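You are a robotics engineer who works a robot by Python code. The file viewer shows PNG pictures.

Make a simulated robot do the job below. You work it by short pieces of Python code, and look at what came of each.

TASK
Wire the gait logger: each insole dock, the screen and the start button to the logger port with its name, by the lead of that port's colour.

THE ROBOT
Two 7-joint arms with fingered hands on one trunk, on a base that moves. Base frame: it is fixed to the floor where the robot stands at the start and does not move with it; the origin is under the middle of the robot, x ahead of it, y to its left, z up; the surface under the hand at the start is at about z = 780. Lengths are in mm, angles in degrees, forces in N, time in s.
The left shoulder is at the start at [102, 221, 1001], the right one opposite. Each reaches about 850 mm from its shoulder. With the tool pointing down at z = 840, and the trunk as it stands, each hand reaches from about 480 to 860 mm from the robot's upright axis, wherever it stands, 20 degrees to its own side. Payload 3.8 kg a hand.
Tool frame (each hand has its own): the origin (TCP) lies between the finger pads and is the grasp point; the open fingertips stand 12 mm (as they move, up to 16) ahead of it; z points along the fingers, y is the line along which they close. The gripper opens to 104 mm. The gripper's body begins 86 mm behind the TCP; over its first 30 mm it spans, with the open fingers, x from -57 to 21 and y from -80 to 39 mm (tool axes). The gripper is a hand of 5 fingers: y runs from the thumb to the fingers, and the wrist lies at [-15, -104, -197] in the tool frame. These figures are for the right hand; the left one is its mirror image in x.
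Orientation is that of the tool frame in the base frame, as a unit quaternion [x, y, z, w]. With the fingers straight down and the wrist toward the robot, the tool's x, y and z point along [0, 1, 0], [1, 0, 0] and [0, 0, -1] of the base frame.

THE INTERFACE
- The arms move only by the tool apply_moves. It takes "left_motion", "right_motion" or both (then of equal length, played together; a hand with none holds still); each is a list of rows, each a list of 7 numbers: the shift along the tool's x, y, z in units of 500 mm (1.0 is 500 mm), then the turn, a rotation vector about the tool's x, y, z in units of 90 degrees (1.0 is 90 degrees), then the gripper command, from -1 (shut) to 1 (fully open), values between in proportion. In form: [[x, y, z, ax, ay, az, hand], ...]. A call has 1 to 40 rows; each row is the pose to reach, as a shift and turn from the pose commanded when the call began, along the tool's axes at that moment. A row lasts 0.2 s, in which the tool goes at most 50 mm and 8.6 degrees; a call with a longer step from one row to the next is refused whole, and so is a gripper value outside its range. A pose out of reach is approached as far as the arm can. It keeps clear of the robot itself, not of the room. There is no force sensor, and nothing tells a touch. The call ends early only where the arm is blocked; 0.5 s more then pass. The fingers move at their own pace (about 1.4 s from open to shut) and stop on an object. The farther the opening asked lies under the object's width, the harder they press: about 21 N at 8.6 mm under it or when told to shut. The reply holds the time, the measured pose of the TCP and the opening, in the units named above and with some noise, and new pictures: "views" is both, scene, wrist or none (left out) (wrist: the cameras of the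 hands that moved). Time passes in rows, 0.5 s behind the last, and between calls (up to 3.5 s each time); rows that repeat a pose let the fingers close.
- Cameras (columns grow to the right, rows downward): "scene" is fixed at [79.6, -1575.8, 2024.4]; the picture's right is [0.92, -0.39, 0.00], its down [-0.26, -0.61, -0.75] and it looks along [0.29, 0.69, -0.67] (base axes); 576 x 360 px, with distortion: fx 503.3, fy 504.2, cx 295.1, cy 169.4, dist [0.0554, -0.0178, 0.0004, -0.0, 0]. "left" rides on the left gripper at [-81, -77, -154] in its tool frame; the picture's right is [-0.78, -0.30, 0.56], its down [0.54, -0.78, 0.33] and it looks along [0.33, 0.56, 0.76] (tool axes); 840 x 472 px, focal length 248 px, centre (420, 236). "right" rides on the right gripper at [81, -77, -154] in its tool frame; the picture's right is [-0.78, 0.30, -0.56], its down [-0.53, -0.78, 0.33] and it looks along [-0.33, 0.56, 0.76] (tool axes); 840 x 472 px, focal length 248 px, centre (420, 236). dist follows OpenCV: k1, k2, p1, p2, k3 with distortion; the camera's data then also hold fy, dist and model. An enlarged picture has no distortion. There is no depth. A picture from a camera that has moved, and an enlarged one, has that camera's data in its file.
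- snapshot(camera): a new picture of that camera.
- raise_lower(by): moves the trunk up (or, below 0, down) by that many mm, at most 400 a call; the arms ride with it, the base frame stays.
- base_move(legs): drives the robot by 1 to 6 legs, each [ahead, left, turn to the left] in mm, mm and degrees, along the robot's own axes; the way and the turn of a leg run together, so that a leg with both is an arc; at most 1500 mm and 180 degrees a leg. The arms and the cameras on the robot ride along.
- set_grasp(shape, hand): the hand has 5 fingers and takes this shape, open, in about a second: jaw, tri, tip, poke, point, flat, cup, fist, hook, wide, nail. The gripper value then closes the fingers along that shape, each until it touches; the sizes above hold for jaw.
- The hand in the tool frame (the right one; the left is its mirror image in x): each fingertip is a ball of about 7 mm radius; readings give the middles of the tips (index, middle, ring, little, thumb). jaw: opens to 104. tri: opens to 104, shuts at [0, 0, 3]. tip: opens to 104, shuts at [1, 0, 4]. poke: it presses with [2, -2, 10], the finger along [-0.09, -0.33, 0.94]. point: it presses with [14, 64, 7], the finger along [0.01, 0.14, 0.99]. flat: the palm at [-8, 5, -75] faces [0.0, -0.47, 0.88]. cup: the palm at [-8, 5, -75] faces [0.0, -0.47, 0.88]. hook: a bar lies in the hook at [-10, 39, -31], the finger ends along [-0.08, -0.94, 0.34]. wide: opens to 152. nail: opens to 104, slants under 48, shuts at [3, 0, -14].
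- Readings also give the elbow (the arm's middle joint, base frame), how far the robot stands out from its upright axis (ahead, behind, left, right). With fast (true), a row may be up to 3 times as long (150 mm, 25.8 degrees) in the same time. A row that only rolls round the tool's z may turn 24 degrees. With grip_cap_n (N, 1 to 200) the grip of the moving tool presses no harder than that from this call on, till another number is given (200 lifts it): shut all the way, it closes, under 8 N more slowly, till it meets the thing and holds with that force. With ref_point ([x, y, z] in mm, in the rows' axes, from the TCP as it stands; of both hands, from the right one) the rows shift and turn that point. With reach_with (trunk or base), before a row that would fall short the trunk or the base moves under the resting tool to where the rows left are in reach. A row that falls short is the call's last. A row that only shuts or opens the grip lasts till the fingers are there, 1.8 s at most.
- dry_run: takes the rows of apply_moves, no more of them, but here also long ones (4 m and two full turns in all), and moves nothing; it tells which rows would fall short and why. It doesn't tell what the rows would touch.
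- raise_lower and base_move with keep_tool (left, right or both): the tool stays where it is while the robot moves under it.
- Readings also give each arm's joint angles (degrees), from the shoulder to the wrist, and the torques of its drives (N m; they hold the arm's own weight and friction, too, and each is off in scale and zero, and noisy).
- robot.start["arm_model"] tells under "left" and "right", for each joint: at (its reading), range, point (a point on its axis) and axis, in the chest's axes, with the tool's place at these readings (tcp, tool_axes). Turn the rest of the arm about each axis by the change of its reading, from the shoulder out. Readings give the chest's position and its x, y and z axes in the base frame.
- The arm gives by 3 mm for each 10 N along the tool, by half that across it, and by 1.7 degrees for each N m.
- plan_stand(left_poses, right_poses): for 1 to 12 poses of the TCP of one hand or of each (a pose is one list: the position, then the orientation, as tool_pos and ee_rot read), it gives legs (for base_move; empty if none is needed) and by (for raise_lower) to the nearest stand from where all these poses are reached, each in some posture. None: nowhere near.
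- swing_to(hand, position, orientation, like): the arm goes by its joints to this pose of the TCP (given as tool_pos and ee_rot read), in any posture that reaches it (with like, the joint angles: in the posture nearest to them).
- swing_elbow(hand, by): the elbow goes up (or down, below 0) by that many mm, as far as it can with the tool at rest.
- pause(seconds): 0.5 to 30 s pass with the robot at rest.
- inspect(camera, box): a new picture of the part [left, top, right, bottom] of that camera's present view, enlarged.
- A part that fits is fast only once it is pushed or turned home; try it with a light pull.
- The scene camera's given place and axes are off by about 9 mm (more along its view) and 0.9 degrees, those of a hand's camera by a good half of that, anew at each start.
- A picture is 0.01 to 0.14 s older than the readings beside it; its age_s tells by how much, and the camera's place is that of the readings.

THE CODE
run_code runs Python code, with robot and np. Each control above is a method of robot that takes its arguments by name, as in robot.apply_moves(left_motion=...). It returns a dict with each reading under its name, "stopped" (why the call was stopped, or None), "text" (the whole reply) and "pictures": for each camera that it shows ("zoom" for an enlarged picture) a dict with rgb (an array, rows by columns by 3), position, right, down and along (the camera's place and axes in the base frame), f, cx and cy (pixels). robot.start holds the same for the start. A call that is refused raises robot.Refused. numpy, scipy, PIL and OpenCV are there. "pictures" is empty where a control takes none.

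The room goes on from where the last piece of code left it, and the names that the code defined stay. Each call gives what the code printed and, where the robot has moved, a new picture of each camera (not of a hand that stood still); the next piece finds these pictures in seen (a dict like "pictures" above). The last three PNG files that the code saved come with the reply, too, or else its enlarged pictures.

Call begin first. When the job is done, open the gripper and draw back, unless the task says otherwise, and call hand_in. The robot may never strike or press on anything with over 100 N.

Request:
begin()

```text
The code runs in /workdir/runs/start0.
clock: 0.0
left_tool_pos: [526.3, -5.3, 1125.5]
left_ee_rot: [0.706, 0.708, -0.001, 0.0]
left_opening: 104.0
left_shape: jaw
left_fingertips: [[-5.5, 57.6, 3.0], [11.3, 58.5, 4.5], [28.7, 59.4, 0.0], [43.2, 56.9, -19.4], [-0.5, -59.2, 2.0]]
left_joint angles: [129.8, 13.1, -58.1, 84.3, 69.7, -115.2, 62.2]
left_joint torques: [13.68, 0.03, 8.73, -0.96, -0.5, 0.47, -0.18]
left_elbow: [364.6, 263.0, 1118.5]
right_tool_pos: [388.6, -452.9, 1107.4]
right_ee_rot: [0.707, 0.707, 0.001, 0.0]
right_opening: 103.7
right_shape: jaw
right_fingertips: [[6.0, 58.7, 3.0], [-11.2, 57.9, 4.0], [-27.7, 59.3, -0.4], [-43.7, 56.8, -19.0], [0.1, -59.7, 1.2]]
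right_joint angles: [42.5, 89.6, 36.0, 103.2, 95.1, -112.0, 14.0]
right_joint torques: [3.74, 9.41, 6.18, 0.05, -0.16, 0.52, -0.04]
right_elbow: [116.8, -510.1, 1025.0]
trunk travel left (down, up): [-100.0, 356.0]
robot x, y, heading: [-1.0, 1.9, 0.0]
stands out: [602.0, 316.0, 338.0, 570.0]
chest position: [64.7, 0.1, 1013.1]
chest axes: [[0.9459, 0.0, -0.3246], [0.0, 1.0, 0.0001], [0.3246, -0.0001, 0.9459]]
at 0 s; pictures: scene, right, left
```

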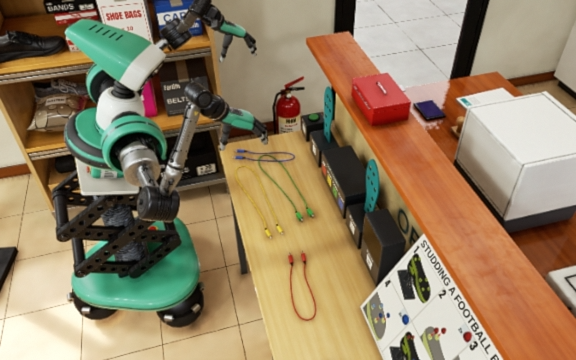

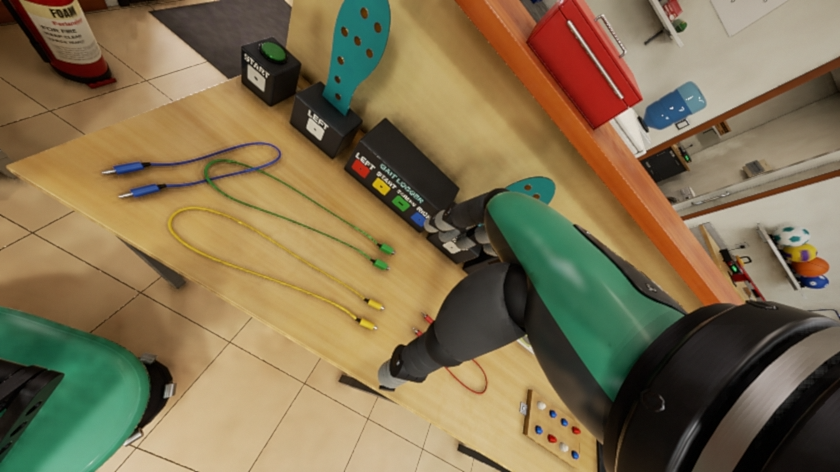

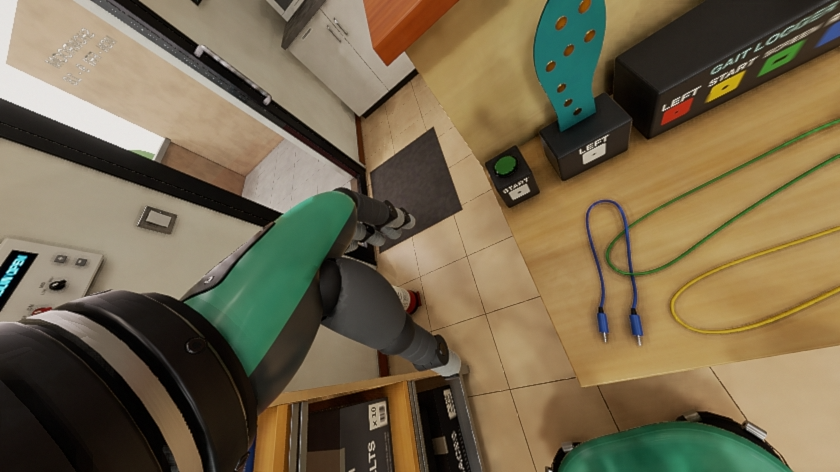

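```python
import numpy as np, cv2, json
from PIL import Image
print(robot.start.keys())
for k,v in robot.start['pictures'].items():
    print(k,{a:(b if a!='rgb' else b.shape) for a,b in v.items()})
print(json.dumps(robot.start['arm_model'],default=str))
r=robot.inspect(camera='scene',box=[210,80,420,340])
print(r['text'])
Image.fromarray(r['pictures']['zoom']['rgb']).save('a.png')
r=robot.inspect(camera='right',box=[220,20,560,300])
Image.fromarray(r['pictures']['zoom']['rgb']).save('b.png')
print({a:(b if a!='rgb' else b.shape) for a,b in r['pictures']['zoom'].items()})
r=robot.inspect(camera='left',box=[480,0,840,360])
Image.fromarray(r['pictures']['zoom']['rgb']).save('c.png')
```

```text
dict_keys(['stopped', 'text', 'clock', 'left_tool_pos', 'left_ee_rot', 'left_opening', 'left_shape', 'left_fingertips', 'left_joint angles', 'left_joint torques', 'left_elbow', 'right_tool_pos', 'right_ee_rot', 'right_opening', 'right_shape', 'right_fingertips', 'right_joint angles', 'right_joint torques', 'right_elbow', 'trunk travel left (down, up)', 'robot x, y, heading', 'stands out', 'chest position', 'chest axes', 'pictures', 'arm_model'])
scene {'position': array([   79.6, -1575.8,  2024.4]), 'right': array([ 0.9206, -0.3906,  0.    ]), 'down': array([-0.2604, -0.6137, -0.7454]), 'along': array([ 0.2911,  0.6862, -0.6666]), 'f': 503.3, 'cx': 295.1, 'cy': 169.4, 'fy': 504.2, 'dist': array([ 0.0554, -0.0178,  0.0004, -0.    ,  0.    ]), 'model': 'radial', 'age_s': 0.108, 'rgb': (360, 576, 3)}
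right {'position': array([ 310. , -371.1, 1262.7]), 'right': array([ 0.2961, -0.7763,  0.5565]), 'down': array([-0.7778, -0.5342, -0.3312]), 'along': array([ 0.5544, -0.3348, -0.7619]), 'f': 248.2, 'cx': 420.0, 'cy': 236.0, 'age_s': 0.104, 'rgb': (472, 840, 3)}
left {'position': array([ 449.4,  -86.4, 1278. ]), 'right': array([-0.2953, -0.7763, -0.557 ]), 'down': array([-0.7775,  0.5341, -0.3321]), 'along': array([ 0.5553,  0.335 , -0.7612]), 'f': 248.2, 'cx': 420.0, 'cy': 236.0, 'age_s': 0.092, 'rgb': (472, 840, 3)}
{"left": {"at": [129.82, 13.15, -58.15, 84.32, 69.73, -115.17, 62.17], "range": [[-66.0, 170.0], [-23.0, 147.0], [-147.0, 147.0], [2.0, 144.0], [-164.0, 164.0], [-115.0, 115.0], [-172.0, 172.0]], "point": [[39.6, 152.2, 0.2], [39.6, 221.2, 0.1], [105.1, 241.1, 54.8], [252.4, 263.2, 198.0], [262.9, 188.3, 276.5], [237.3, 9.7, 407.7], [282.9, 9.8, 376.9]], "axis": [[0.0, -1.0, 0.0001], [-0.6406, 0.0001, 0.7679], [-0.7478, -0.2275, -0.6238], [0.6363, -0.514, -0.5753], [0.1148, 0.8005, -0.5882], [-0.4951, -0.4673, -0.7325], [-0.8283, -0.0008, 0.5603]], "slides": [false, false, false, false, false, false, false], "tcp": [400.1, -5.1, 255.0], "tool_axes": [[-0.0009, 1.0, 0.0], [0.946, 0.0009, 0.3243], [0.3243, 0.0003, -0.946]]}, "right": {"at": [42.51, 89.65, 35.95, 103.2, 95.05, -112.0, 14.03], "range": [[-66.0, 170.0], [-23.0, 147.0], [-147.0, 147.0], [2.0, 144.0], [-164.0, 164.0], [-115.0, 115.0], [-172.0, 172.0]], "point": [[39.6, -152.0, 0.2], [39.6, -221.0, 0.2], [40.0, -308.6, -0.2], [46.7, -513.1, 27.9], [68.5, -518.3, 134.6], [111.6, -468.2, 347.6], [157.2, -468.2, 316.8]], "axis": [[0.0, -1.0, 0.0001], [-0.7369, 0.0, -0.676], [0.0041, -1.0, -0.0044], [-0.9799, -0.0049, 0.1997], [0.1935, 0.2249, 0.955], [0.1357, -0.9701, 0.201], [0.8284, -0.0001, -0.5601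]], "slides": [false, false, false, false, false, false, false], "tcp": [274.4, -453.2, 194.9], "tool_axes": [[0.0001, 1.0, -0.0001], [0.9459, 0.0, 0.3246], [0.3246, -0.0002, -0.9459]]}}
1.39 times; it has an f, cx and cy of its own
{'position': array([ 310. , -371.1, 1262.7]), 'right': array([ 0.2961, -0.7763,  0.5565]), 'down': array([-0.7778, -0.5342, -0.3312]), 'along': array([ 0.5544, -0.3348, -0.7619]), 'f': 418.4, 'cx': 470.6, 'cy': 364.1, 'age_s': 0.104, 'rgb': (472, 840, 3)}
at 0 s; pictures: a.png, b.png, c.png
```

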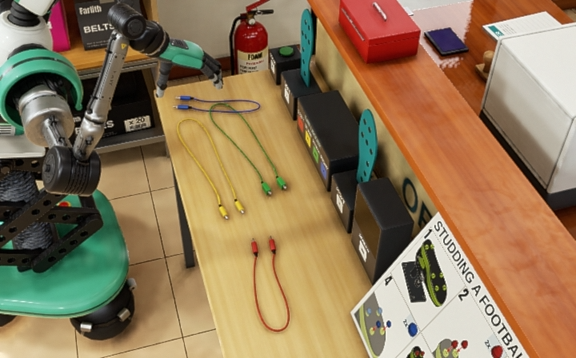

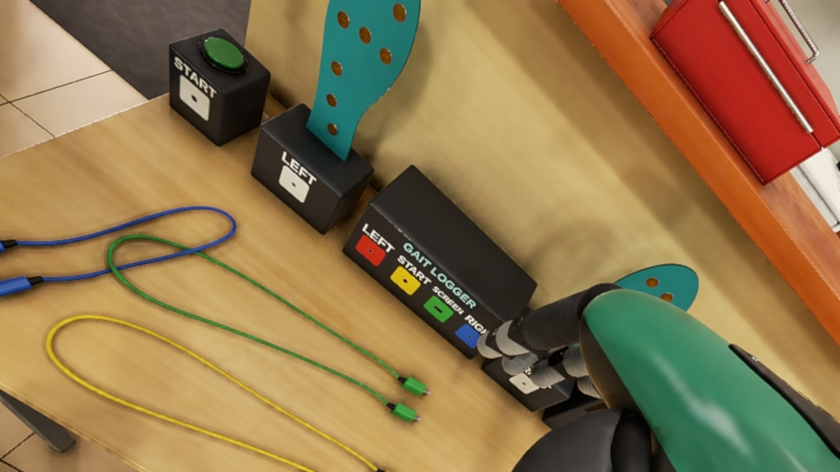

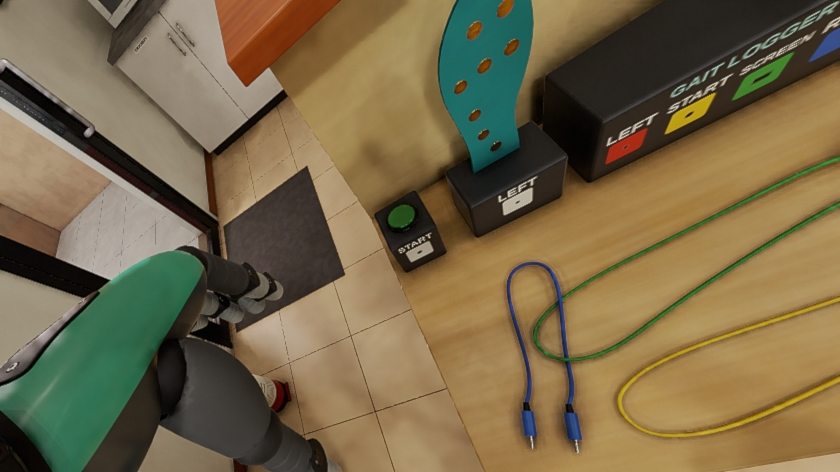

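```python
from scipy.spatial.transform import Rotation as Rot
def ray(p,u,v):
    f=p['f']; fy=p.get('fy',f)
    x=(u-p['cx'])/f; y=(v-p['cy'])/fy
    if 'dist' in p:
        K=np.array([[f,0,p['cx']],[0,fy,p['cy']],[0,0,1]])
        x,y=cv2.undistortPoints(np.array([[[u,v]]],float),K,np.array(p['dist'],float))[0,0]
    d=x*np.array(p['right'])+y*np.array(p['down'])+np.array(p['along'])
    return np.array(p['position'],float),d/np.linalg.norm(d)
def onz(p,u,v,z):
    o,d=ray(p,u,v); return o+d*(z-o[2])/d[2]
def tri(rays):
    A=np.zeros((3,3));b=np.zeros(3)
    for o,d in rays:
        M=np.eye(3)-np.outer(d,d);A+=M;b+=M@o
    X=np.linalg.solve(A,b)
    return X,[float(np.linalg.norm(np.cross(X-o,d))) for o,d in rays]
def proj(p,X):
    d=np.array(X,float)-p['position']
    z=d@p['along']
    return np.array([p['cx']+p['f']*(d@p['right'])/z,p['cy']+p.get('fy',p['f'])*(d@p['down'])/z])
def zoom(cam,box,name=None):
    p=robot.inspect(camera=cam,box=[int(b) for b in box])['pictures']['zoom']
    if name: Image.fromarray(p['rgb']).save(name)
    return p
P=robot.start['pictures']
np.set_printoptions(precision=1,suppress=True)
L,R,S=P['left'],P['right'],P['scene']
for n,l,r in [('start',(519,191),(256,78)),('leftdock',(594,153),(316,127)),('red',(677,110),(361,168)),('yellow',(725,87),(381,186)),('green',(780,58),(401,204)),('blue1',(605,342),(103,173)),('blue2',(640,345),(118,197))]:
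    print(n,tri([ray(L,*l),ray(R,*r)]))
for n,s in [('y1',(268,234)),('y2',(280,230)),('g1',(300,217)),('g2',(311,213)),('r1',(291,259)),('r2',(304,257)),('rloop',(306,320)),('b1',(241,151)),('b2',(240,158))]:
    print(n,onz(S,*s,787))
zoom('right',[330,120,470,240],'a.png')
zoom('right',[340,225,480,345],'b.png')
zoom('left',[570,285,690,355],'c.png')
```

```text
start (array([ 732.3, -119.8,  816.3]), [5.885353157084125, 5.8853531570840305])
leftdock (array([ 713.3, -254.9,  822.1]), [2.412992015828229, 2.412992015828135])
red (array([ 698.9, -374.4,  819.1]), [3.212896934658941, 3.212896934658998])
yellow (array([ 690.9, -431.9,  817.3]), [2.159963082254425, 2.1599630822543636])
green (array([ 686.1, -494.3,  813. ]), [2.4707070146314503, 2.4707070146312824])
blue1 (array([446.8, -90.7, 768.2]), [4.151461588830252, 4.151461588830193])
blue2 (array([ 427.1, -127.1,  770.6]), [5.371496605502637, 5.371496605502694])
y1 [ 417.8 -554.9  787. ]
y2 [ 459.7 -554.2  787. ]
g1 [ 542.2 -527.2  787. ]
g2 [ 583.5 -524.9  787. ]
r1 [ 447.4 -676.5  787. ]
r2 [ 487.3 -685.1  787. ]
rloop [ 405.  -885.5  787. ]
b1 [ 470.  -123.3  787. ]
b2 [ 453.4 -161.2  787. ]
at 0 s; pictures: a.png, b.png, c.png
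```

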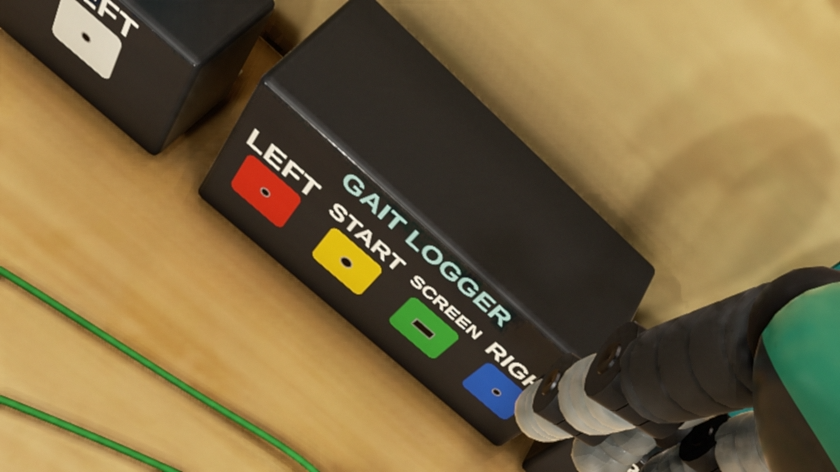

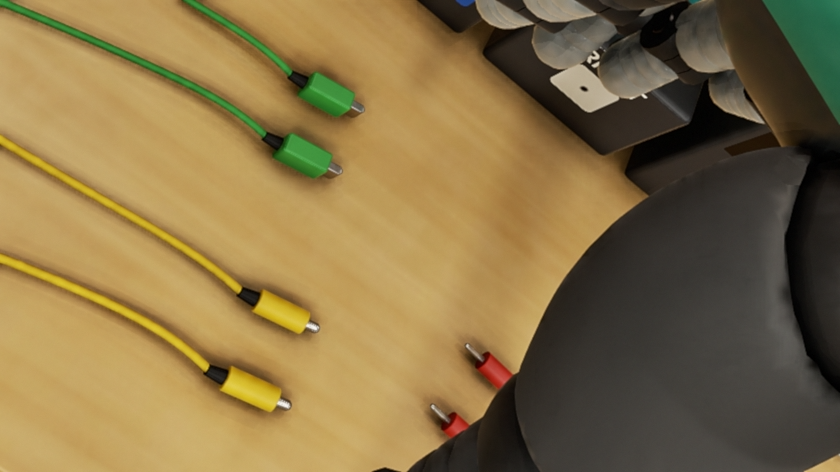

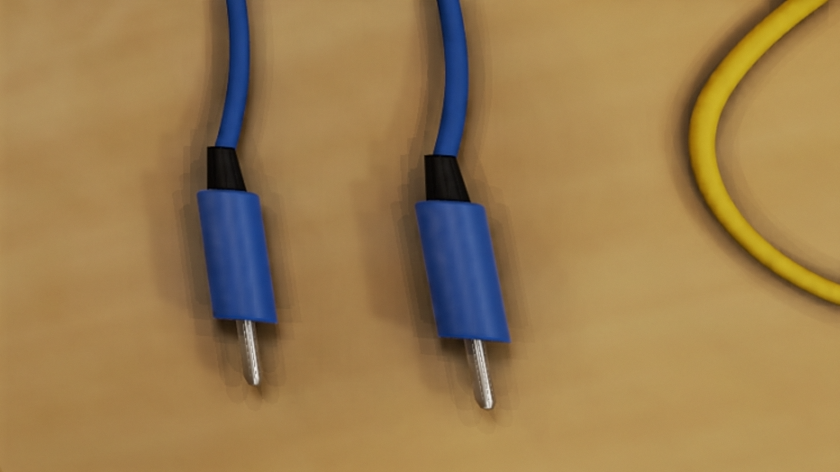

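```python
import time
last=dict(robot.start)
def upd(r):
    global last
    for k,v in r.items():
        if k not in('pictures',): last[k]=v
    return r
def meas(h): return np.array(last[h+'_tool_pos'],float),Rot.from_quat(last[h+'_ee_rot'])
cmd={h:meas(h) for h in('left','right')}
grip={'left':1.0,'right':1.0}
def g_of(mm): return float(np.clip(mm/52-1,-1,1))
def setgrip(h,g,n=1,views='none',**kw):
    grip[h]=g
    return upd(robot.apply_moves(**{h+'_motion':[[0,0,0,0,0,0,g]]*n},views=views,**kw))
ims=[]
for sh in ['tri','tip','nail']:
    r=upd(robot.set_grasp(shape=sh,hand='right'))
    print(sh,r['right_opening'],r['right_fingertips'])
    for mm in (40,24,14):
        r=setgrip('right',g_of(mm),n=2,views='wrist')
        print(' ',mm,r['right_opening'],r['right_fingertips'])
    ims.append(r['pictures']['right']['rgb'])
    z=zoom('scene',[190,80,300,170]); ims.append(cv2.resize(z['rgb'],(755,472)))
Image.fromarray(np.vstack([np.hstack(ims[i:i+2]) for i in (0,2,4)])).save('a.png')
print(r['text'])
```

```text
tri 102.0 [[8.0, 57.4, 3.2], [-9.2, 57.6, 4.0], [-25.0, -7.7, -49.7], [-35.4, -10.1, -55.3], [0.1, -59.7, 1.2]]
  40 39.0 [[8.8, 26.4, 4.3], [-9.0, 27.1, 4.3], [-25.3, -6.5, -55.4], [-36.4, -8.1, -62.1], [-0.2, -27.5, 2.6]]
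  24 22.4 [[8.9, 19.2, 4.2], [-9.6, 18.5, 4.0], [-25.3, -6.5, -55.4], [-37.3, -8.6, -62.2], [0.6, -19.7, 2.8]]
  14 12.3 [[8.9, 14.3, 3.8], [-9.0, 13.4, 3.7], [-25.3, -6.5, -55.4], [-36.2, -7.6, -62.3], [-0.6, -14.5, 3.6]]
tip 101.7 [[1.4, 57.3, 3.6], [-8.7, -5.1, -42.7], [-25.3, -6.5, -55.4], [-37.1, -7.8, -61.7], [-0.4, -57.7, 2.1]]
  40 39.7 [[0.3, 26.8, 3.8], [-9.3, -4.4, -47.8], [-25.3, -6.5, -55.4], [-35.9, -7.7, -61.7], [0.4, -27.6, 2.4]]
  24 21.3 [[-0.4, 19.0, 4.5], [-9.3, -4.4, -47.8], [-25.5, -7.6, -55.5], [-35.9, -7.7, -61.7], [0.4, -18.5, 3.8]]
  14 13.6 [[1.0, 14.2, 4.5], [-9.3, -4.4, -47.8], [-24.7, -6.7, -55.0], [-36.9, -8.1, -62.3], [0.3, -13.4, 3.0]]
nail 101.1 [[-0.1, 57.2, 2.8], [-9.3, -4.4, -47.8], [-24.7, -6.7, -55.0], [-36.9, -8.1, -62.3], [0.1, -59.6, 1.9]]
  40 41.4 [[1.3, 27.3, -14.1], [-9.3, -4.4, -47.8], [-24.7, -6.7, -55.0], [-36.7, -8.2, -61.8], [1.6, -28.0, -14.8]]
  24 22.5 [[3.1, 17.8, -13.2], [-8.9, -4.2, -48.5], [-25.5, -7.3, -55.1], [-36.7, -8.2, -61.8], [1.9, -19.8, -14.6]]
  14 14.4 [[3.0, 14.2, -14.0], [-9.4, -4.3, -46.1], [-25.5, -7.3, -54.9], [-36.7, -8.2, -61.8], [3.0, -14.6, -16.0]]
clock: 15.3
left_tool_pos: [526.2, -5.3, 1125.5]
left_ee_rot: [0.706, 0.708, -0.001, 0.0]
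left_opening: 104.0
left_shape: jaw
left_fingertips: [[-5.5, 57.6, 3.0], [11.3, 58.5, 4.5], [28.7, 59.4, 0.0], [43.2, 56.9, -19.4], [-0.5, -59.2, 2.0]]
left_joint angles: [129.8, 13.1, -58.1, 84.3, 69.7, -115.2, 62.2]
left_joint torques: [13.8, 0.0, 8.56, -0.76, -0.48, 0.42, -0.22]
left_elbow: [364.6, 263.0, 1118.5]
right_tool_pos: [388.5, -452.9, 1107.4]
right_ee_rot: [0.707, 0.707, 0.001, 0.0]
right_opening: 14.4
right_shape: nail
right_fingertips: [[3.0, 14.2, -14.0], [-9.4, -4.3, -46.1], [-25.5, -7.3, -54.9], [-36.7, -8.2, -61.8], [3.0, -14.6, -16.0]]
right_joint angles: [42.5, 89.6, 36.0, 103.2, 95.1, -112.0, 14.0]
right_joint torques: [3.78, 9.44, 6.13, 0.06, -0.15, 0.49, -0.03]
right_elbow: [116.8, -510.1, 1025.0]
right joints allow a turn about the tool's z of: [110.0, -90.0]
trunk travel left (down, up): [-100.0, 356.0]
robot x, y, heading: [-1.0, 1.9, 0.0]
stands out: [602.0, 316.0, 338.0, 570.0]
chest position: [64.6, 0.1, 1013.1]
chest axes: [[0.9459, 0.0, -0.3245], [0.0, 1.0, 0.0001], [0.3245, -0.0001, 0.9459]]
at 15 s; pictures: scene, right, a.png
```

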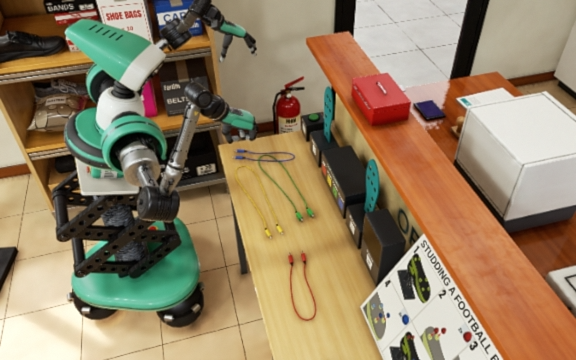

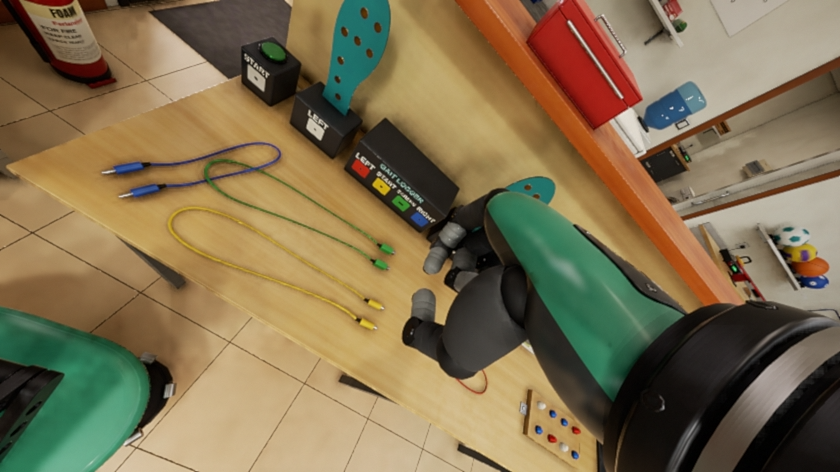

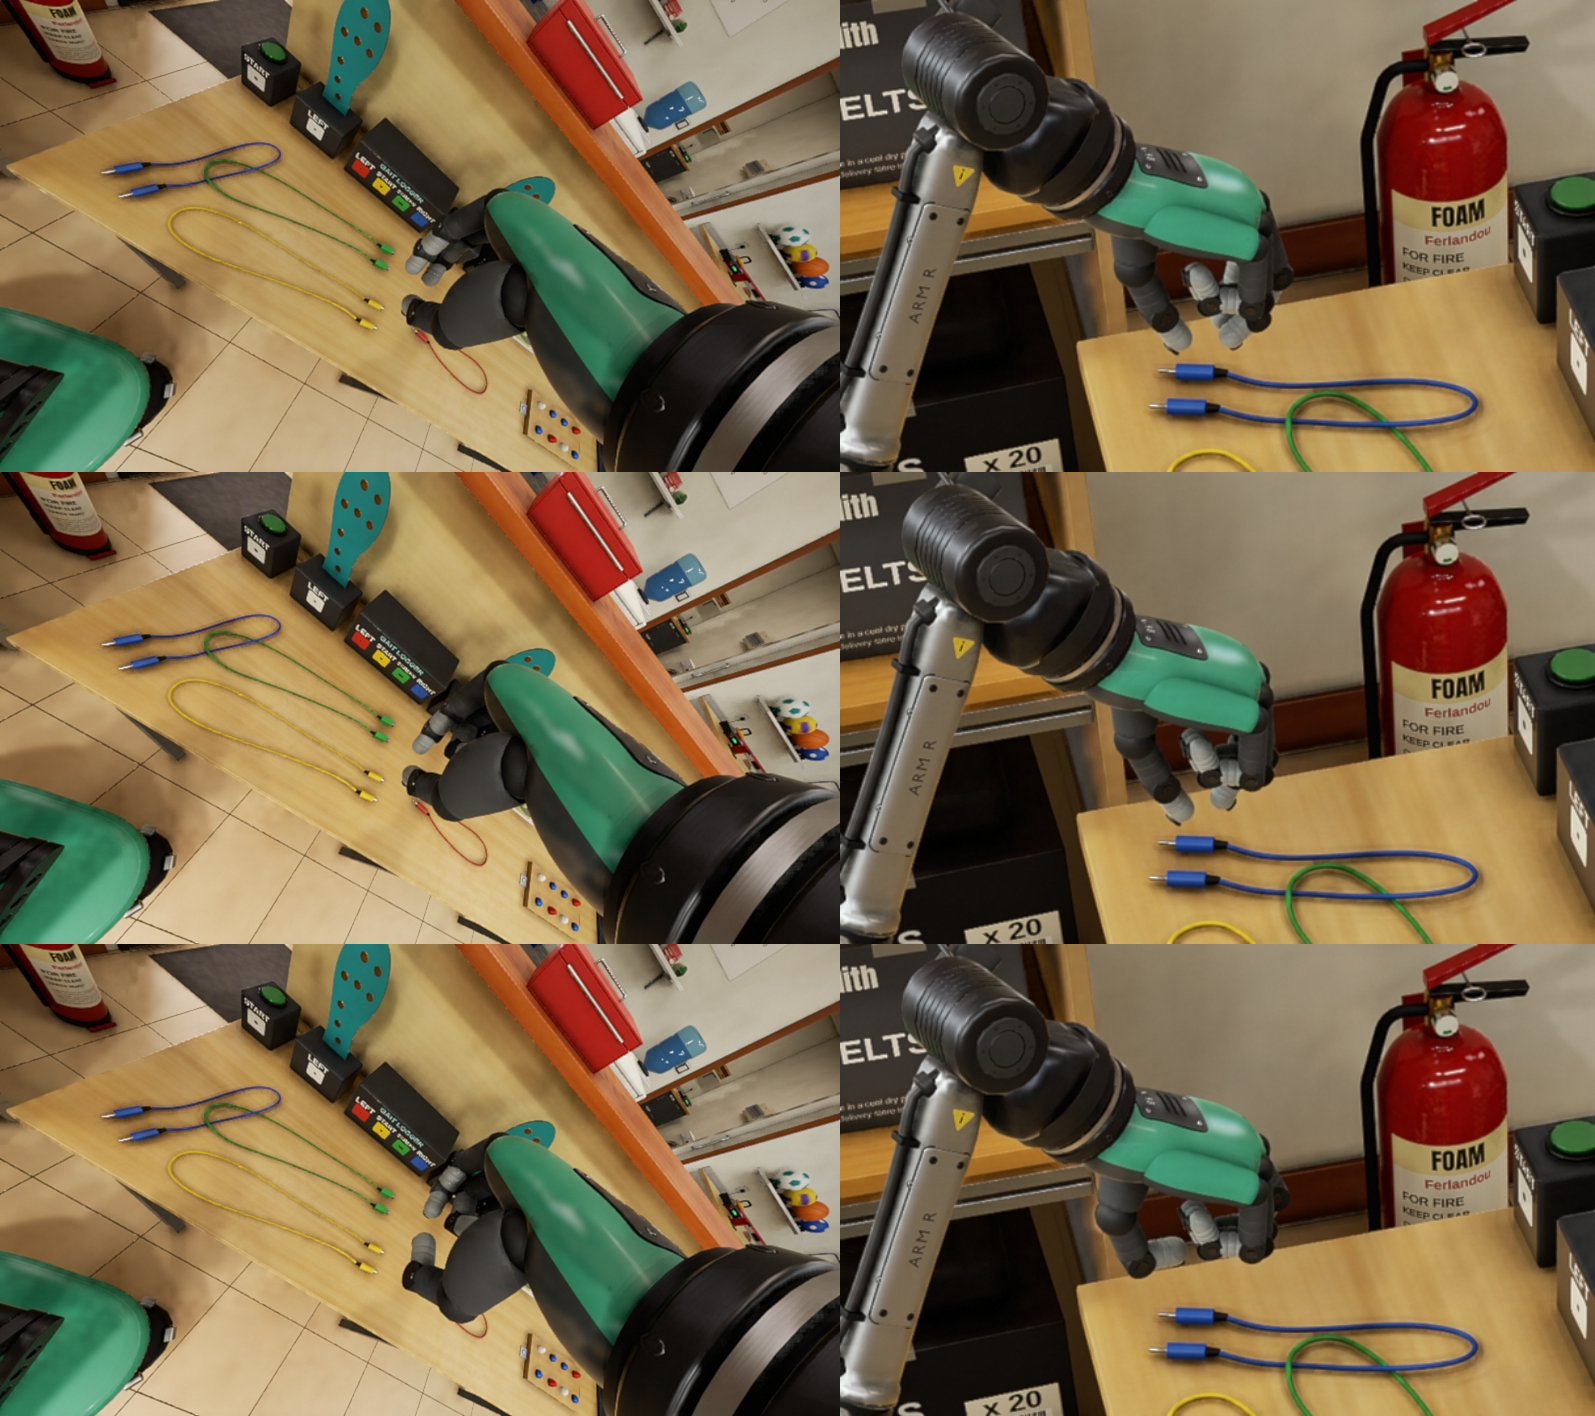

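```python
import pickle
R0=Rot.from_matrix(np.array([[0,1,0],[1,0,0],[0,0,-1]],float).T)
def Rz(a): return Rot.from_euler('z',a,degrees=True)
def Ry(a): return Rot.from_euler('y',a,degrees=True)
def Rx(a): return Rot.from_euler('x',a,degrees=True)
def row(c,p,R,g):
    p0,Rc=c
    return list(map(float,np.r_[Rc.inv().apply(np.array(p)-p0)/500,(Rc.inv()*R).as_rotvec(degrees=True)/90,g]))
def path(h,wps,step=40,dstep=7):
    out=[];p0,Ra=cmd[h]
    for p,Rb in wps:
        p=np.array(p,float); Rb=Ra if Rb is None else Rb
        rv=(Ra.inv()*Rb).as_rotvec()
        n=max(1,int(np.ceil(np.linalg.norm(p-p0)/step-1e-6)),int(np.ceil(np.degrees(np.linalg.norm(rv))/dstep-1e-6)))
        for i in range(1,n+1): out.append((p0+(p-p0)*i/n,Ra*Rot.from_rotvec(rv*i/n)))
        p0,Ra=p,Rb
    return out
def err(h):
    p,Rm=meas(h); return p-cmd[h][0],(Rm*cmd[h][1].inv()).as_rotvec(degrees=True)
class Stop(Exception): pass
def run(h,ps,hold=1,views='none',strict=True,**kw):
    ps=list(ps)+[ps[-1]]*hold
    while ps:
        ch,ps=ps[:40],ps[40:]
        r=upd(robot.apply_moves(**{h+'_motion':[row(cmd[h],p,Rr,grip[h]) for p,Rr in ch]},views=views if not ps else 'none',**kw))
        cmd[h]=ch[-1]
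        e,ea=err(h)
        if r['stopped'] or np.linalg.norm(e)>8 or np.linalg.norm(ea)>4:
            print('!!',h,r['stopped'],e,ea); print(r['text'])
            cmd[h]=meas(h)
            if strict: raise Stop()
            return r
    return r
def move(h,p=None,R=None,step=40,dstep=7,**kw):
    if p is None: p=cmd[h][0]
    return run(h,path(h,[(p,R)],step,dstep),**kw)
def rel(h,d,**kw): return move(h,cmd[h][0]+np.array(d,float),None,**kw)
def dry(h,wps):
    r=robot.dry_run(**{h+'_motion':[row(cmd[h],p,cmd[h][1] if Rr is None else Rr,grip[h]) for p,Rr in wps]})
    return r['text']
def snap(cam): 
    r=robot.snapshot(camera=cam); return r['pictures'][cam]
calib=[]
def shot(h):
    upd(robot.pause(seconds=0.5))
    p=snap(h); p['h']=h; p['tool']=meas(h); p['cmd']=cmd[h]; calib.append(p); return p
cmd={h:(np.array(robot.start[h+'_tool_pos']),Rot.from_quat(robot.start[h+'_ee_rot'])) for h in('left','right')}
for h in('left','right'):
    upd(robot.set_grasp(shape='tri',hand=h)); setgrip(h,g_of(24),n=2)
shot('left');shot('right')
poses=[((480,-480,1050),Rz(0)*R0),((480,-560,1000),Rz(-25)*R0),((500,-650,1000),Rz(-50)*R0),((520,-500,980),Rz(-20)*Ry(-25)*R0),((500,-400,1000),Rz(20)*Ry(-20)*R0),((480,-450,1050),Rz(-20)*Rx(20)*R0)]
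print(dry('right',poses))
poses_l=[((520,-50,1030),R0),((520,-120,1000),Rz(-20)*R0),((500,-150,1000),Rz(-45)*R0),((540,-100,1000),Rz(-20)*Ry(-25)*R0),((520,-80,1020),Rz(20)*Rx(-20)*R0),((520,-30,1080),Rz(-10)*Rx(-25)*Ry(-15)*R0)]
print(dry('left',poses_l))
print(robot.snapshot(camera='right').keys())
```

```text
every row is in reach
right fingertips at the last pose, as now bent (base frame): [[499.0, -449.0, 1051.0], [494.0, -464.0, 1045.0], [458.0, -488.0, 1095.0], [452.0, -499.0, 1098.0], [460.0, -443.0, 1049.0]]
every row is in reach
left fingertips at the last pose, as now bent (base frame): [[537.0, -41.0, 1084.0], [540.0, -26.0, 1077.0], [506.0, 18.0, 1117.0], [506.0, 30.0, 1117.0], [500.0, -30.0, 1072.0]]
dict_keys(['stopped', 'text', 'taken', 'pictures'])
at 22 s; pictures: scene, right, left
```

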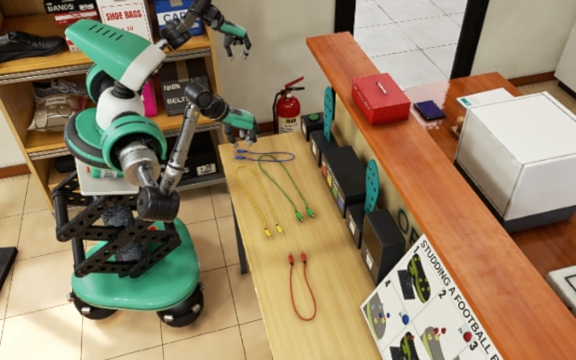

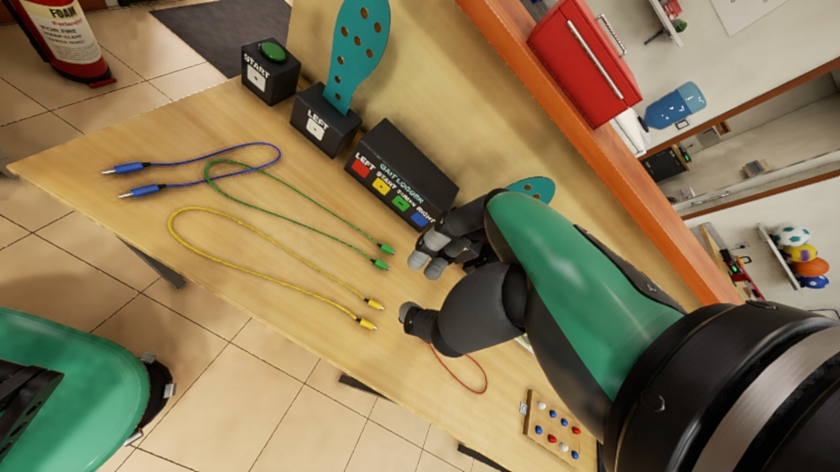

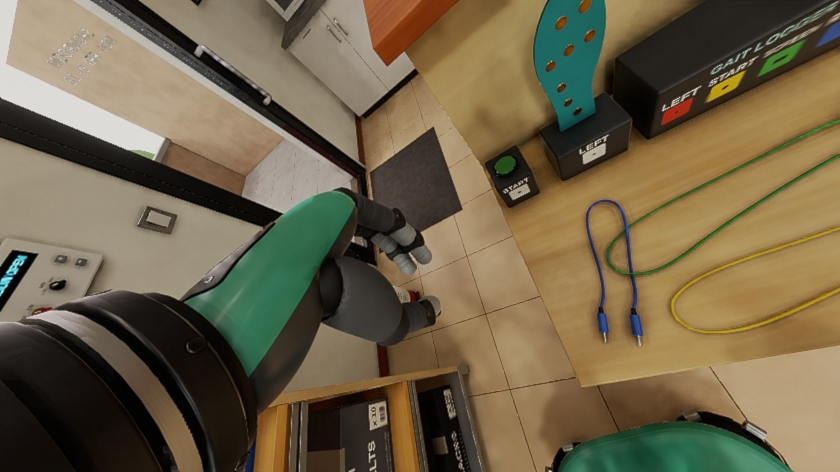

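```python
def mont(ims,name,cols=2):
    ims=[i['rgb'] if isinstance(i,dict) else i for i in ims]
    H=max(i.shape[0] for i in ims);W=max(i.shape[1] for i in ims)
    rows=(len(ims)+cols-1)//cols
    M=np.zeros((H*rows,W*cols,3),np.uint8)
    for k,i in enumerate(ims): M[k//cols*H:k//cols*H+i.shape[0],k%cols*W:k%cols*W+i.shape[1]]=i
    Image.fromarray(M).save(name)
np.set_printoptions(precision=2,suppress=True)
for p,Rr in poses:
    move('right',p,Rr); shot('right'); print(err('right'),last['right_elbow'],last['chest position'])
mont(calib[2:],'a.png')
```

```text
(array([-1.3,  0.2,  1.4]), array([ 0.08, -0.08,  0.  ])) [119.0, -509.9, 1041.6] [64.6, 0.1, 1013.1]
(array([-0.1,  0.2,  1.6]), array([-0.16,  0.04, -0.07])) [135.5, -515.6, 976.9] [64.6, 0.1, 1013.1]
(array([-1.6,  1.7,  1.1]), array([-0.32, -0.12, -0.12])) [128.0, -506.8, 1064.3] [64.7, 0.1, 1013.1]
(array([-0.7, -0.7,  1.6]), array([-0.2 ,  0.16, -0.07])) [140.9, -478.1, 860.4] [65.9, -0.2, 1009.5]
(array([ 0.8, -0.7,  1.1]), array([-0.11,  0.3 ,  0.01])) [158.8, -488.3, 880.1] [65.9, -0.2, 1009.5]
(array([-2.3, -2.2,  1.7]), array([-0.05,  0.14,  0.01])) [133.0, -515.3, 981.2] [65.8, -0.2, 1009.5]
at 34 s; pictures: scene, right, a.png
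```

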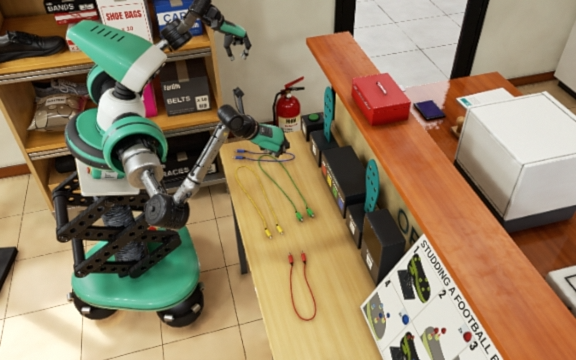

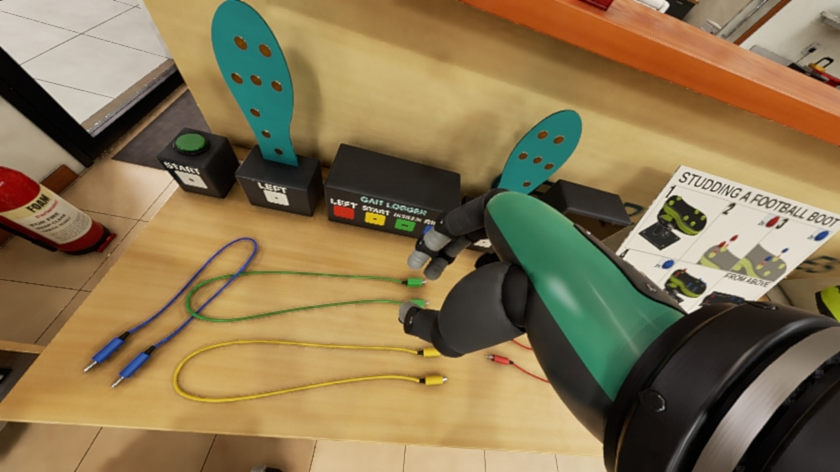

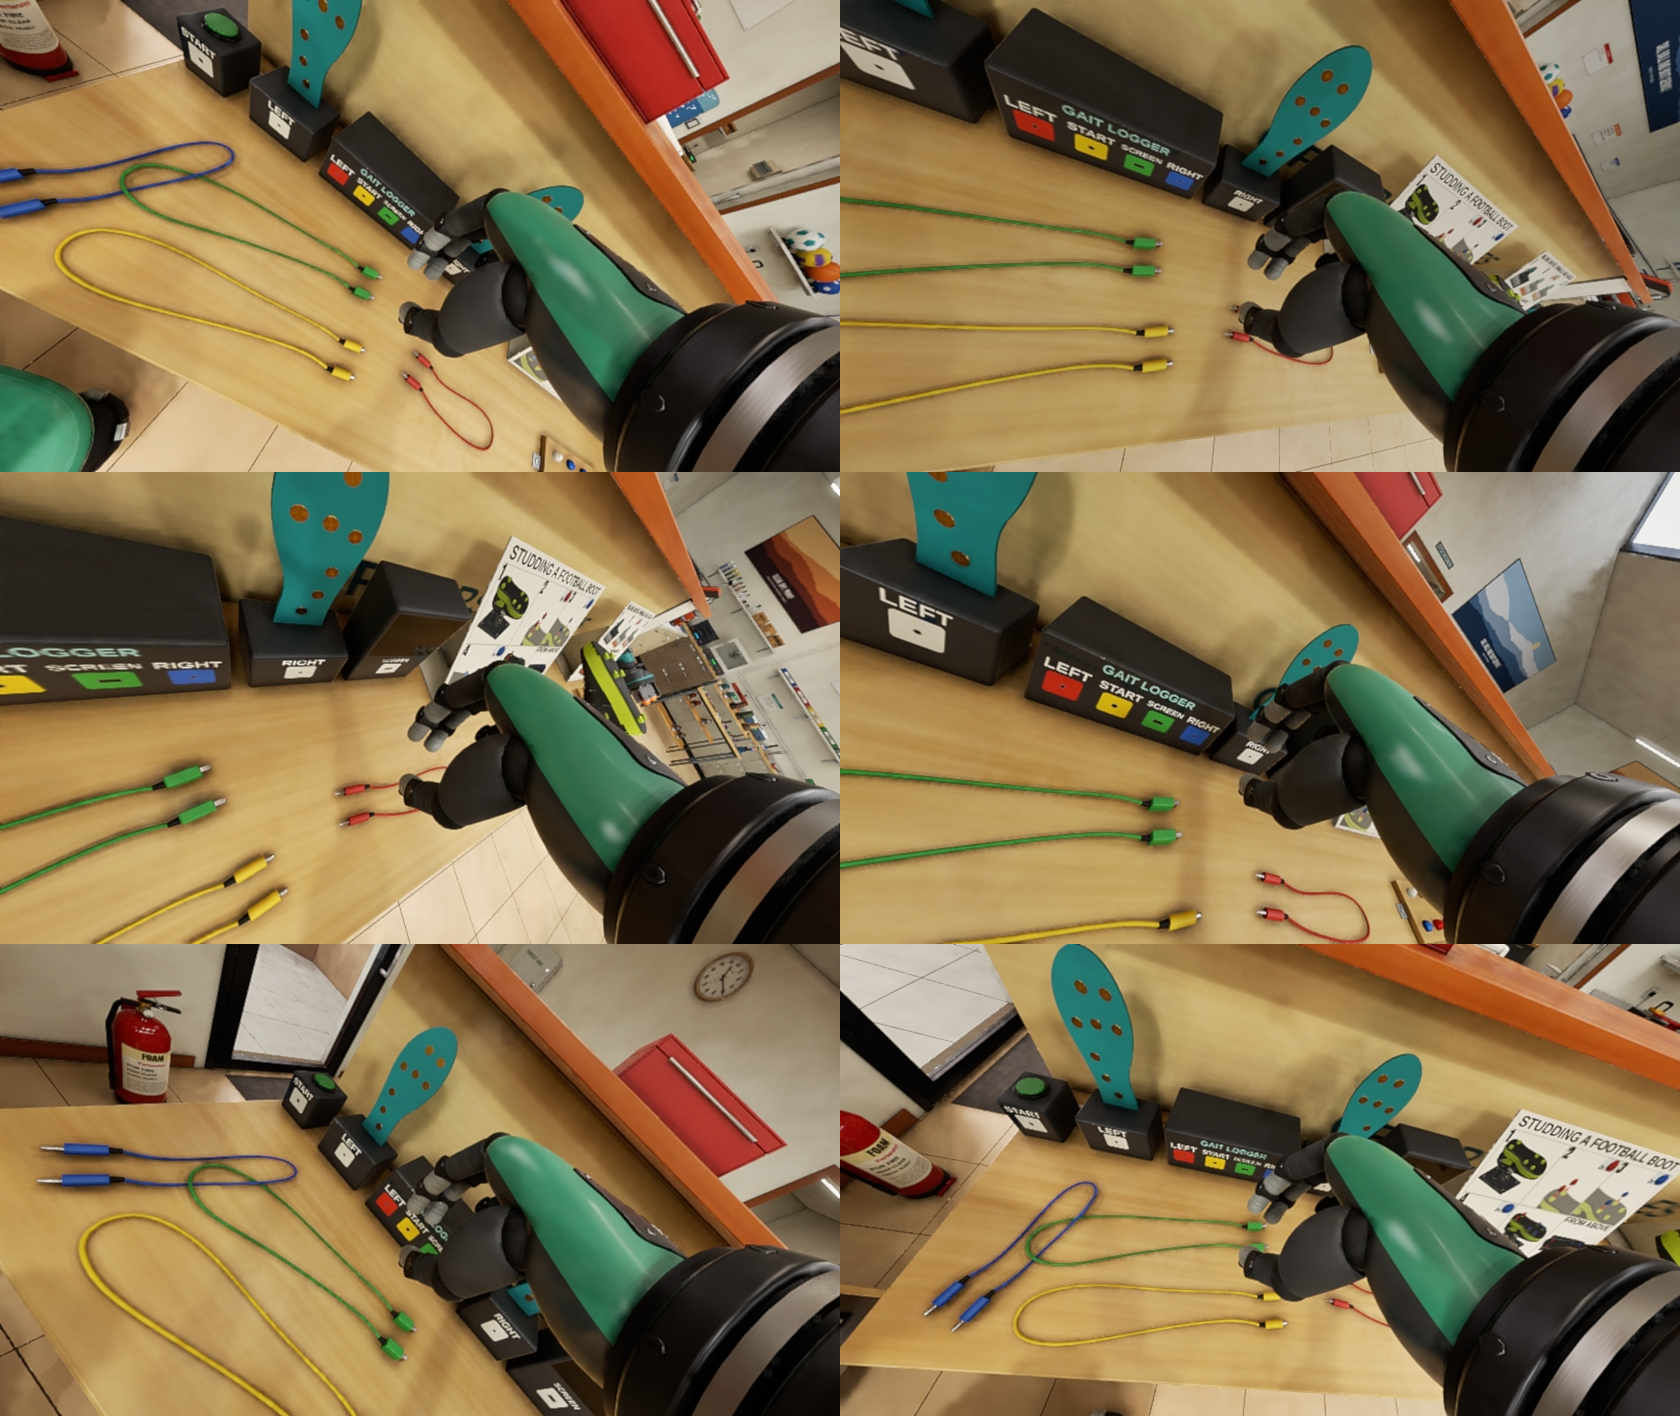

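```python
ports={'start':np.array([732,-120,816.]),'ldock':np.array([713,-255,822.]),'red':np.array([699,-374,819.]),'yellow':np.array([691,-432,817.]),'green':np.array([686,-494,816.])}
ports['blue'],e1=tri([ray(calib[3],340,180),ray(calib[4],192,205),ray(calib[5],355,263)])
ports['rdock'],e2=tri([ray(calib[3],403,203),ray(calib[4],299,201),ray(calib[6],495,388)])
ports['screen'],e3=tri([ray(calib[4],388,197),ray(calib[6],553,458)])
print(ports,e1,e2,e3)
def cmask(rgb,col):
    hsv=cv2.cvtColor(rgb,cv2.COLOR_RGB2HSV).astype(int);H,Sa,V=hsv[...,0],hsv[...,1],hsv[...,2]
    if col=='red': return ((H<7)|(H>172))&(Sa>140)&(V>70)
    if col=='yellow': return (H>=20)&(H<34)&(Sa>175)&(V>90)
    if col=='green': return (H>40)&(H<80)&(Sa>100)&(V>50)
    if col=='blue': return (H>100)&(H<125)&(Sa>100)&(V>50)
    return (Sa<70)&(V>125)
def zoom_at(cam,p,X,half_mm=35,name=None,minh=39.5):
    u,v=proj(p,X); d=(np.array(X)-p['position'])@p['along']
    if d<20: return None
    hv=max(minh,half_mm*p['f']/d); hu=hv*840/472
    W,H=p['rgb'].shape[1],p['rgb'].shape[0]
    if not(5<u<W-5 and 5<v<H-5): return None
    hv=min(hv,H/2);hu=min(hu,W/2)
    u=np.clip(u,hu,W-hu);v=np.clip(v,hv,H-hv)
    return zoom(cam,[round(u-hu),round(v-hv),round(u+hu),round(v+hv)],name)
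from scipy import ndimage as ndi
def find_hole(z,X,col,tol_mm=22):
    m=cmask(z['rgb'],col); m=ndi.binary_opening(m,iterations=1)
    lab,n=ndi.label(m); u0=proj(z,X); d=(np.array(X)-z['position'])@z['along']; s=z['f']/d
    best=None
    for i,sl in enumerate(ndi.find_objects(lab)):
        mm=lab==i+1
        if mm.sum()<150*s*s: continue
        fl=ndi.binary_fill_holes(mm); ho=fl&~mm
        l2,n2=ndi.label(ho)
        if n2==0: continue
        cy,cx=ndi.center_of_mass(fl)
        for j in range(n2):
            hh=l2==j+1
            if hh.sum()<2*s*s: continue
            y,x=ndi.center_of_mass(hh)
            if np.hypot(x-cx,y-cy)>5*s: continue
            dd=np.hypot(x+.5-u0[0],y+.5-u0[1])/s
            if dd<tol_mm and (best is None or dd<best[0]): best=(dd,np.array([x+.5,y+.5]))
    return None if best is None else best[1]
obs=[]
def norm_xy(z,uv): return np.array([(uv[0]-z['cx'])/z['f'],(uv[1]-z['cy'])/z['f']])
def survey(h,names=None):
    p=shot(h); k=len(calib)-1; tiles=[]
    for n in names or ports:
        z=zoom_at(h,p,ports[n])
        if z is None: continue
        uv=find_hole(z,ports[n],n)
        if uv is None: continue
        obs.append((k,n,norm_xy(z,uv)))
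        t=cv2.getRectSubPix(z['rgb'],(160,160),(float(uv[0]-.5),float(uv[1]-.5))); cv2.drawMarker(t,(80,80),(255,0,255),0,8,1); tiles.append(t)
    return tiles
tiles=survey('right')+survey('left')
print([(o[0],o[1]) for o in obs]); mont(tiles,'a.png',6)
```

```text
{'start': array([ 732., -120.,  816.]), 'ldock': array([ 713., -255.,  822.]), 'red': array([ 699., -374.,  819.]), 'yellow': array([ 691., -432.,  817.]), 'green': array([ 686., -494.,  816.]), 'blue': array([ 660.65, -539.69,  835.52]), 'rdock': array([ 642.42, -641.52,  843.7 ]), 'screen': array([ 624.56, -776.01,  841.98])} [0.25750373814814653, 0.5118504202530814, 0.7592808715127344] [2.006656545450164, 2.8912567887847263, 3.9553502091942714] [5.152487538551586, 5.1524875385515605]
[(8, 'start'), (8, 'ldock'), (8, 'red'), (8, 'yellow'), (8, 'green'), (8, 'rdock'), (9, 'start'), (9, 'ldock'), (9, 'red'), (9, 'yellow'), (9, 'green')]
at 35 s; pictures: scene, a.png
```

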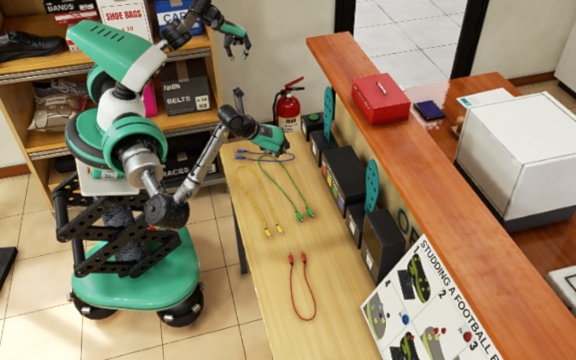

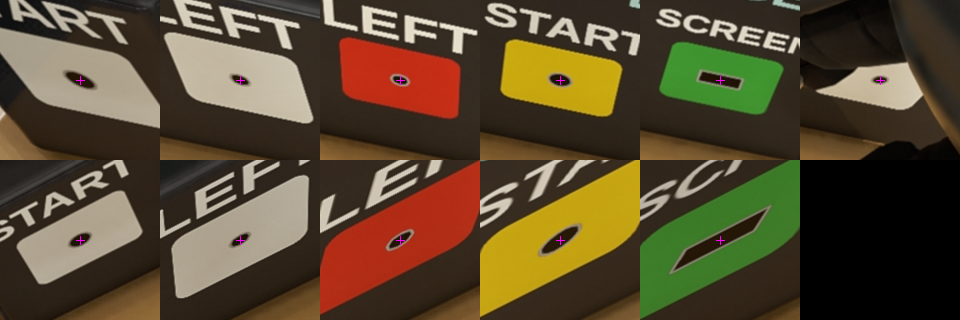

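```python
tiles=[]
poses2=poses[::-1][1:]+[((520,-700,960),Rz(-30)*Ry(-20)*R0),((500,-680,940),Rz(0)*Ry(-30)*R0),((500,-620,930),Rz(-60)*Ry(-10)*R0),((540,-560,920),Rz(-90)*Rx(0)*R0),((520,-520,930),Rz(-30)*Rx(25)*Ry(-20)*R0),((450,-600,1050),R0)]
print(dry('right',poses2))
for p,Rr in poses2:
    move('right',p,Rr); t=survey('right'); tiles+=t; print(len(t),err('right'))
for p,Rr in poses_l:
    move('left',p,Rr); t=survey('left'); tiles+=t; print(len(t),err('left'))
mont([cv2.resize(t,(100,100)) for t in tiles],'a.png',14)
mont(calib[-6:],'b.png')
mont(calib[-12:-6],'c.png')
```

```text
every row is in reach
right fingertips at the last pose, as now bent (base frame): [[467.0, -592.0, 1048.0], [467.0, -609.0, 1048.0], [442.0, -625.0, 1107.0], [441.0, -636.0, 1114.0], [428.0, -600.0, 1049.0]]
6 (array([-1.7, -1.1,  2. ]), array([-0.3 ,  0.18, -0.19]))
6 (array([ 0.3, -1.5,  1.8]), array([-0.01,  0.28, -0.04]))
4 (array([-1.1,  2.4,  2.9]), array([-0.08,  0.22, -0.01]))
6 (array([-1.6, -1.5,  1.1]), array([-0.12,  0.19,  0.09]))
7 (array([-1.6,  0.3,  1.1]), array([0.08, 0.24, 0.  ]))
4 (array([-3.5,  1.8, -0.7]), array([-0.07, -0.05,  0.1 ]))
7 (array([-2.5,  0.3,  1.8]), array([-0.02, -0.18,  0.08]))
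4 (array([-1.1, -0.1,  1.5]), array([-0.11,  0.03, -0.09]))
3 (array([-2.5, -2.3,  1.2]), array([-0.23, -0.  , -0.11]))
5 (array([-0.3, -1.5,  2. ]), array([ 0.13, -0.01,  0.14]))
7 (array([-1.6, -1.2, -0.4]), array([0.  , 0.16, 0.16]))
5 (array([-2.2, -2.3,  0.1]), array([-0.08,  0.08, -0.  ]))
6 (array([1.5, 1. , 1. ]), array([ 0.  , -0.  ,  0.05]))
6 (array([ 0.2,  1.9, -0.9]), array([-0.11, -0.04, -0.18]))
6 (array([-0.3,  1.3,  0.4]), array([ 0.01, -0.06, -0.43]))
6 (array([-1.2,  0.1, -0.3]), array([-0.06, -0.21, -0.03]))
6 (array([-1. , -0.6,  0.9]), array([ 0.27, -0.05, -0.17]))
at 76 s; pictures: scene, right, left, a.png, b.png, c.png
```

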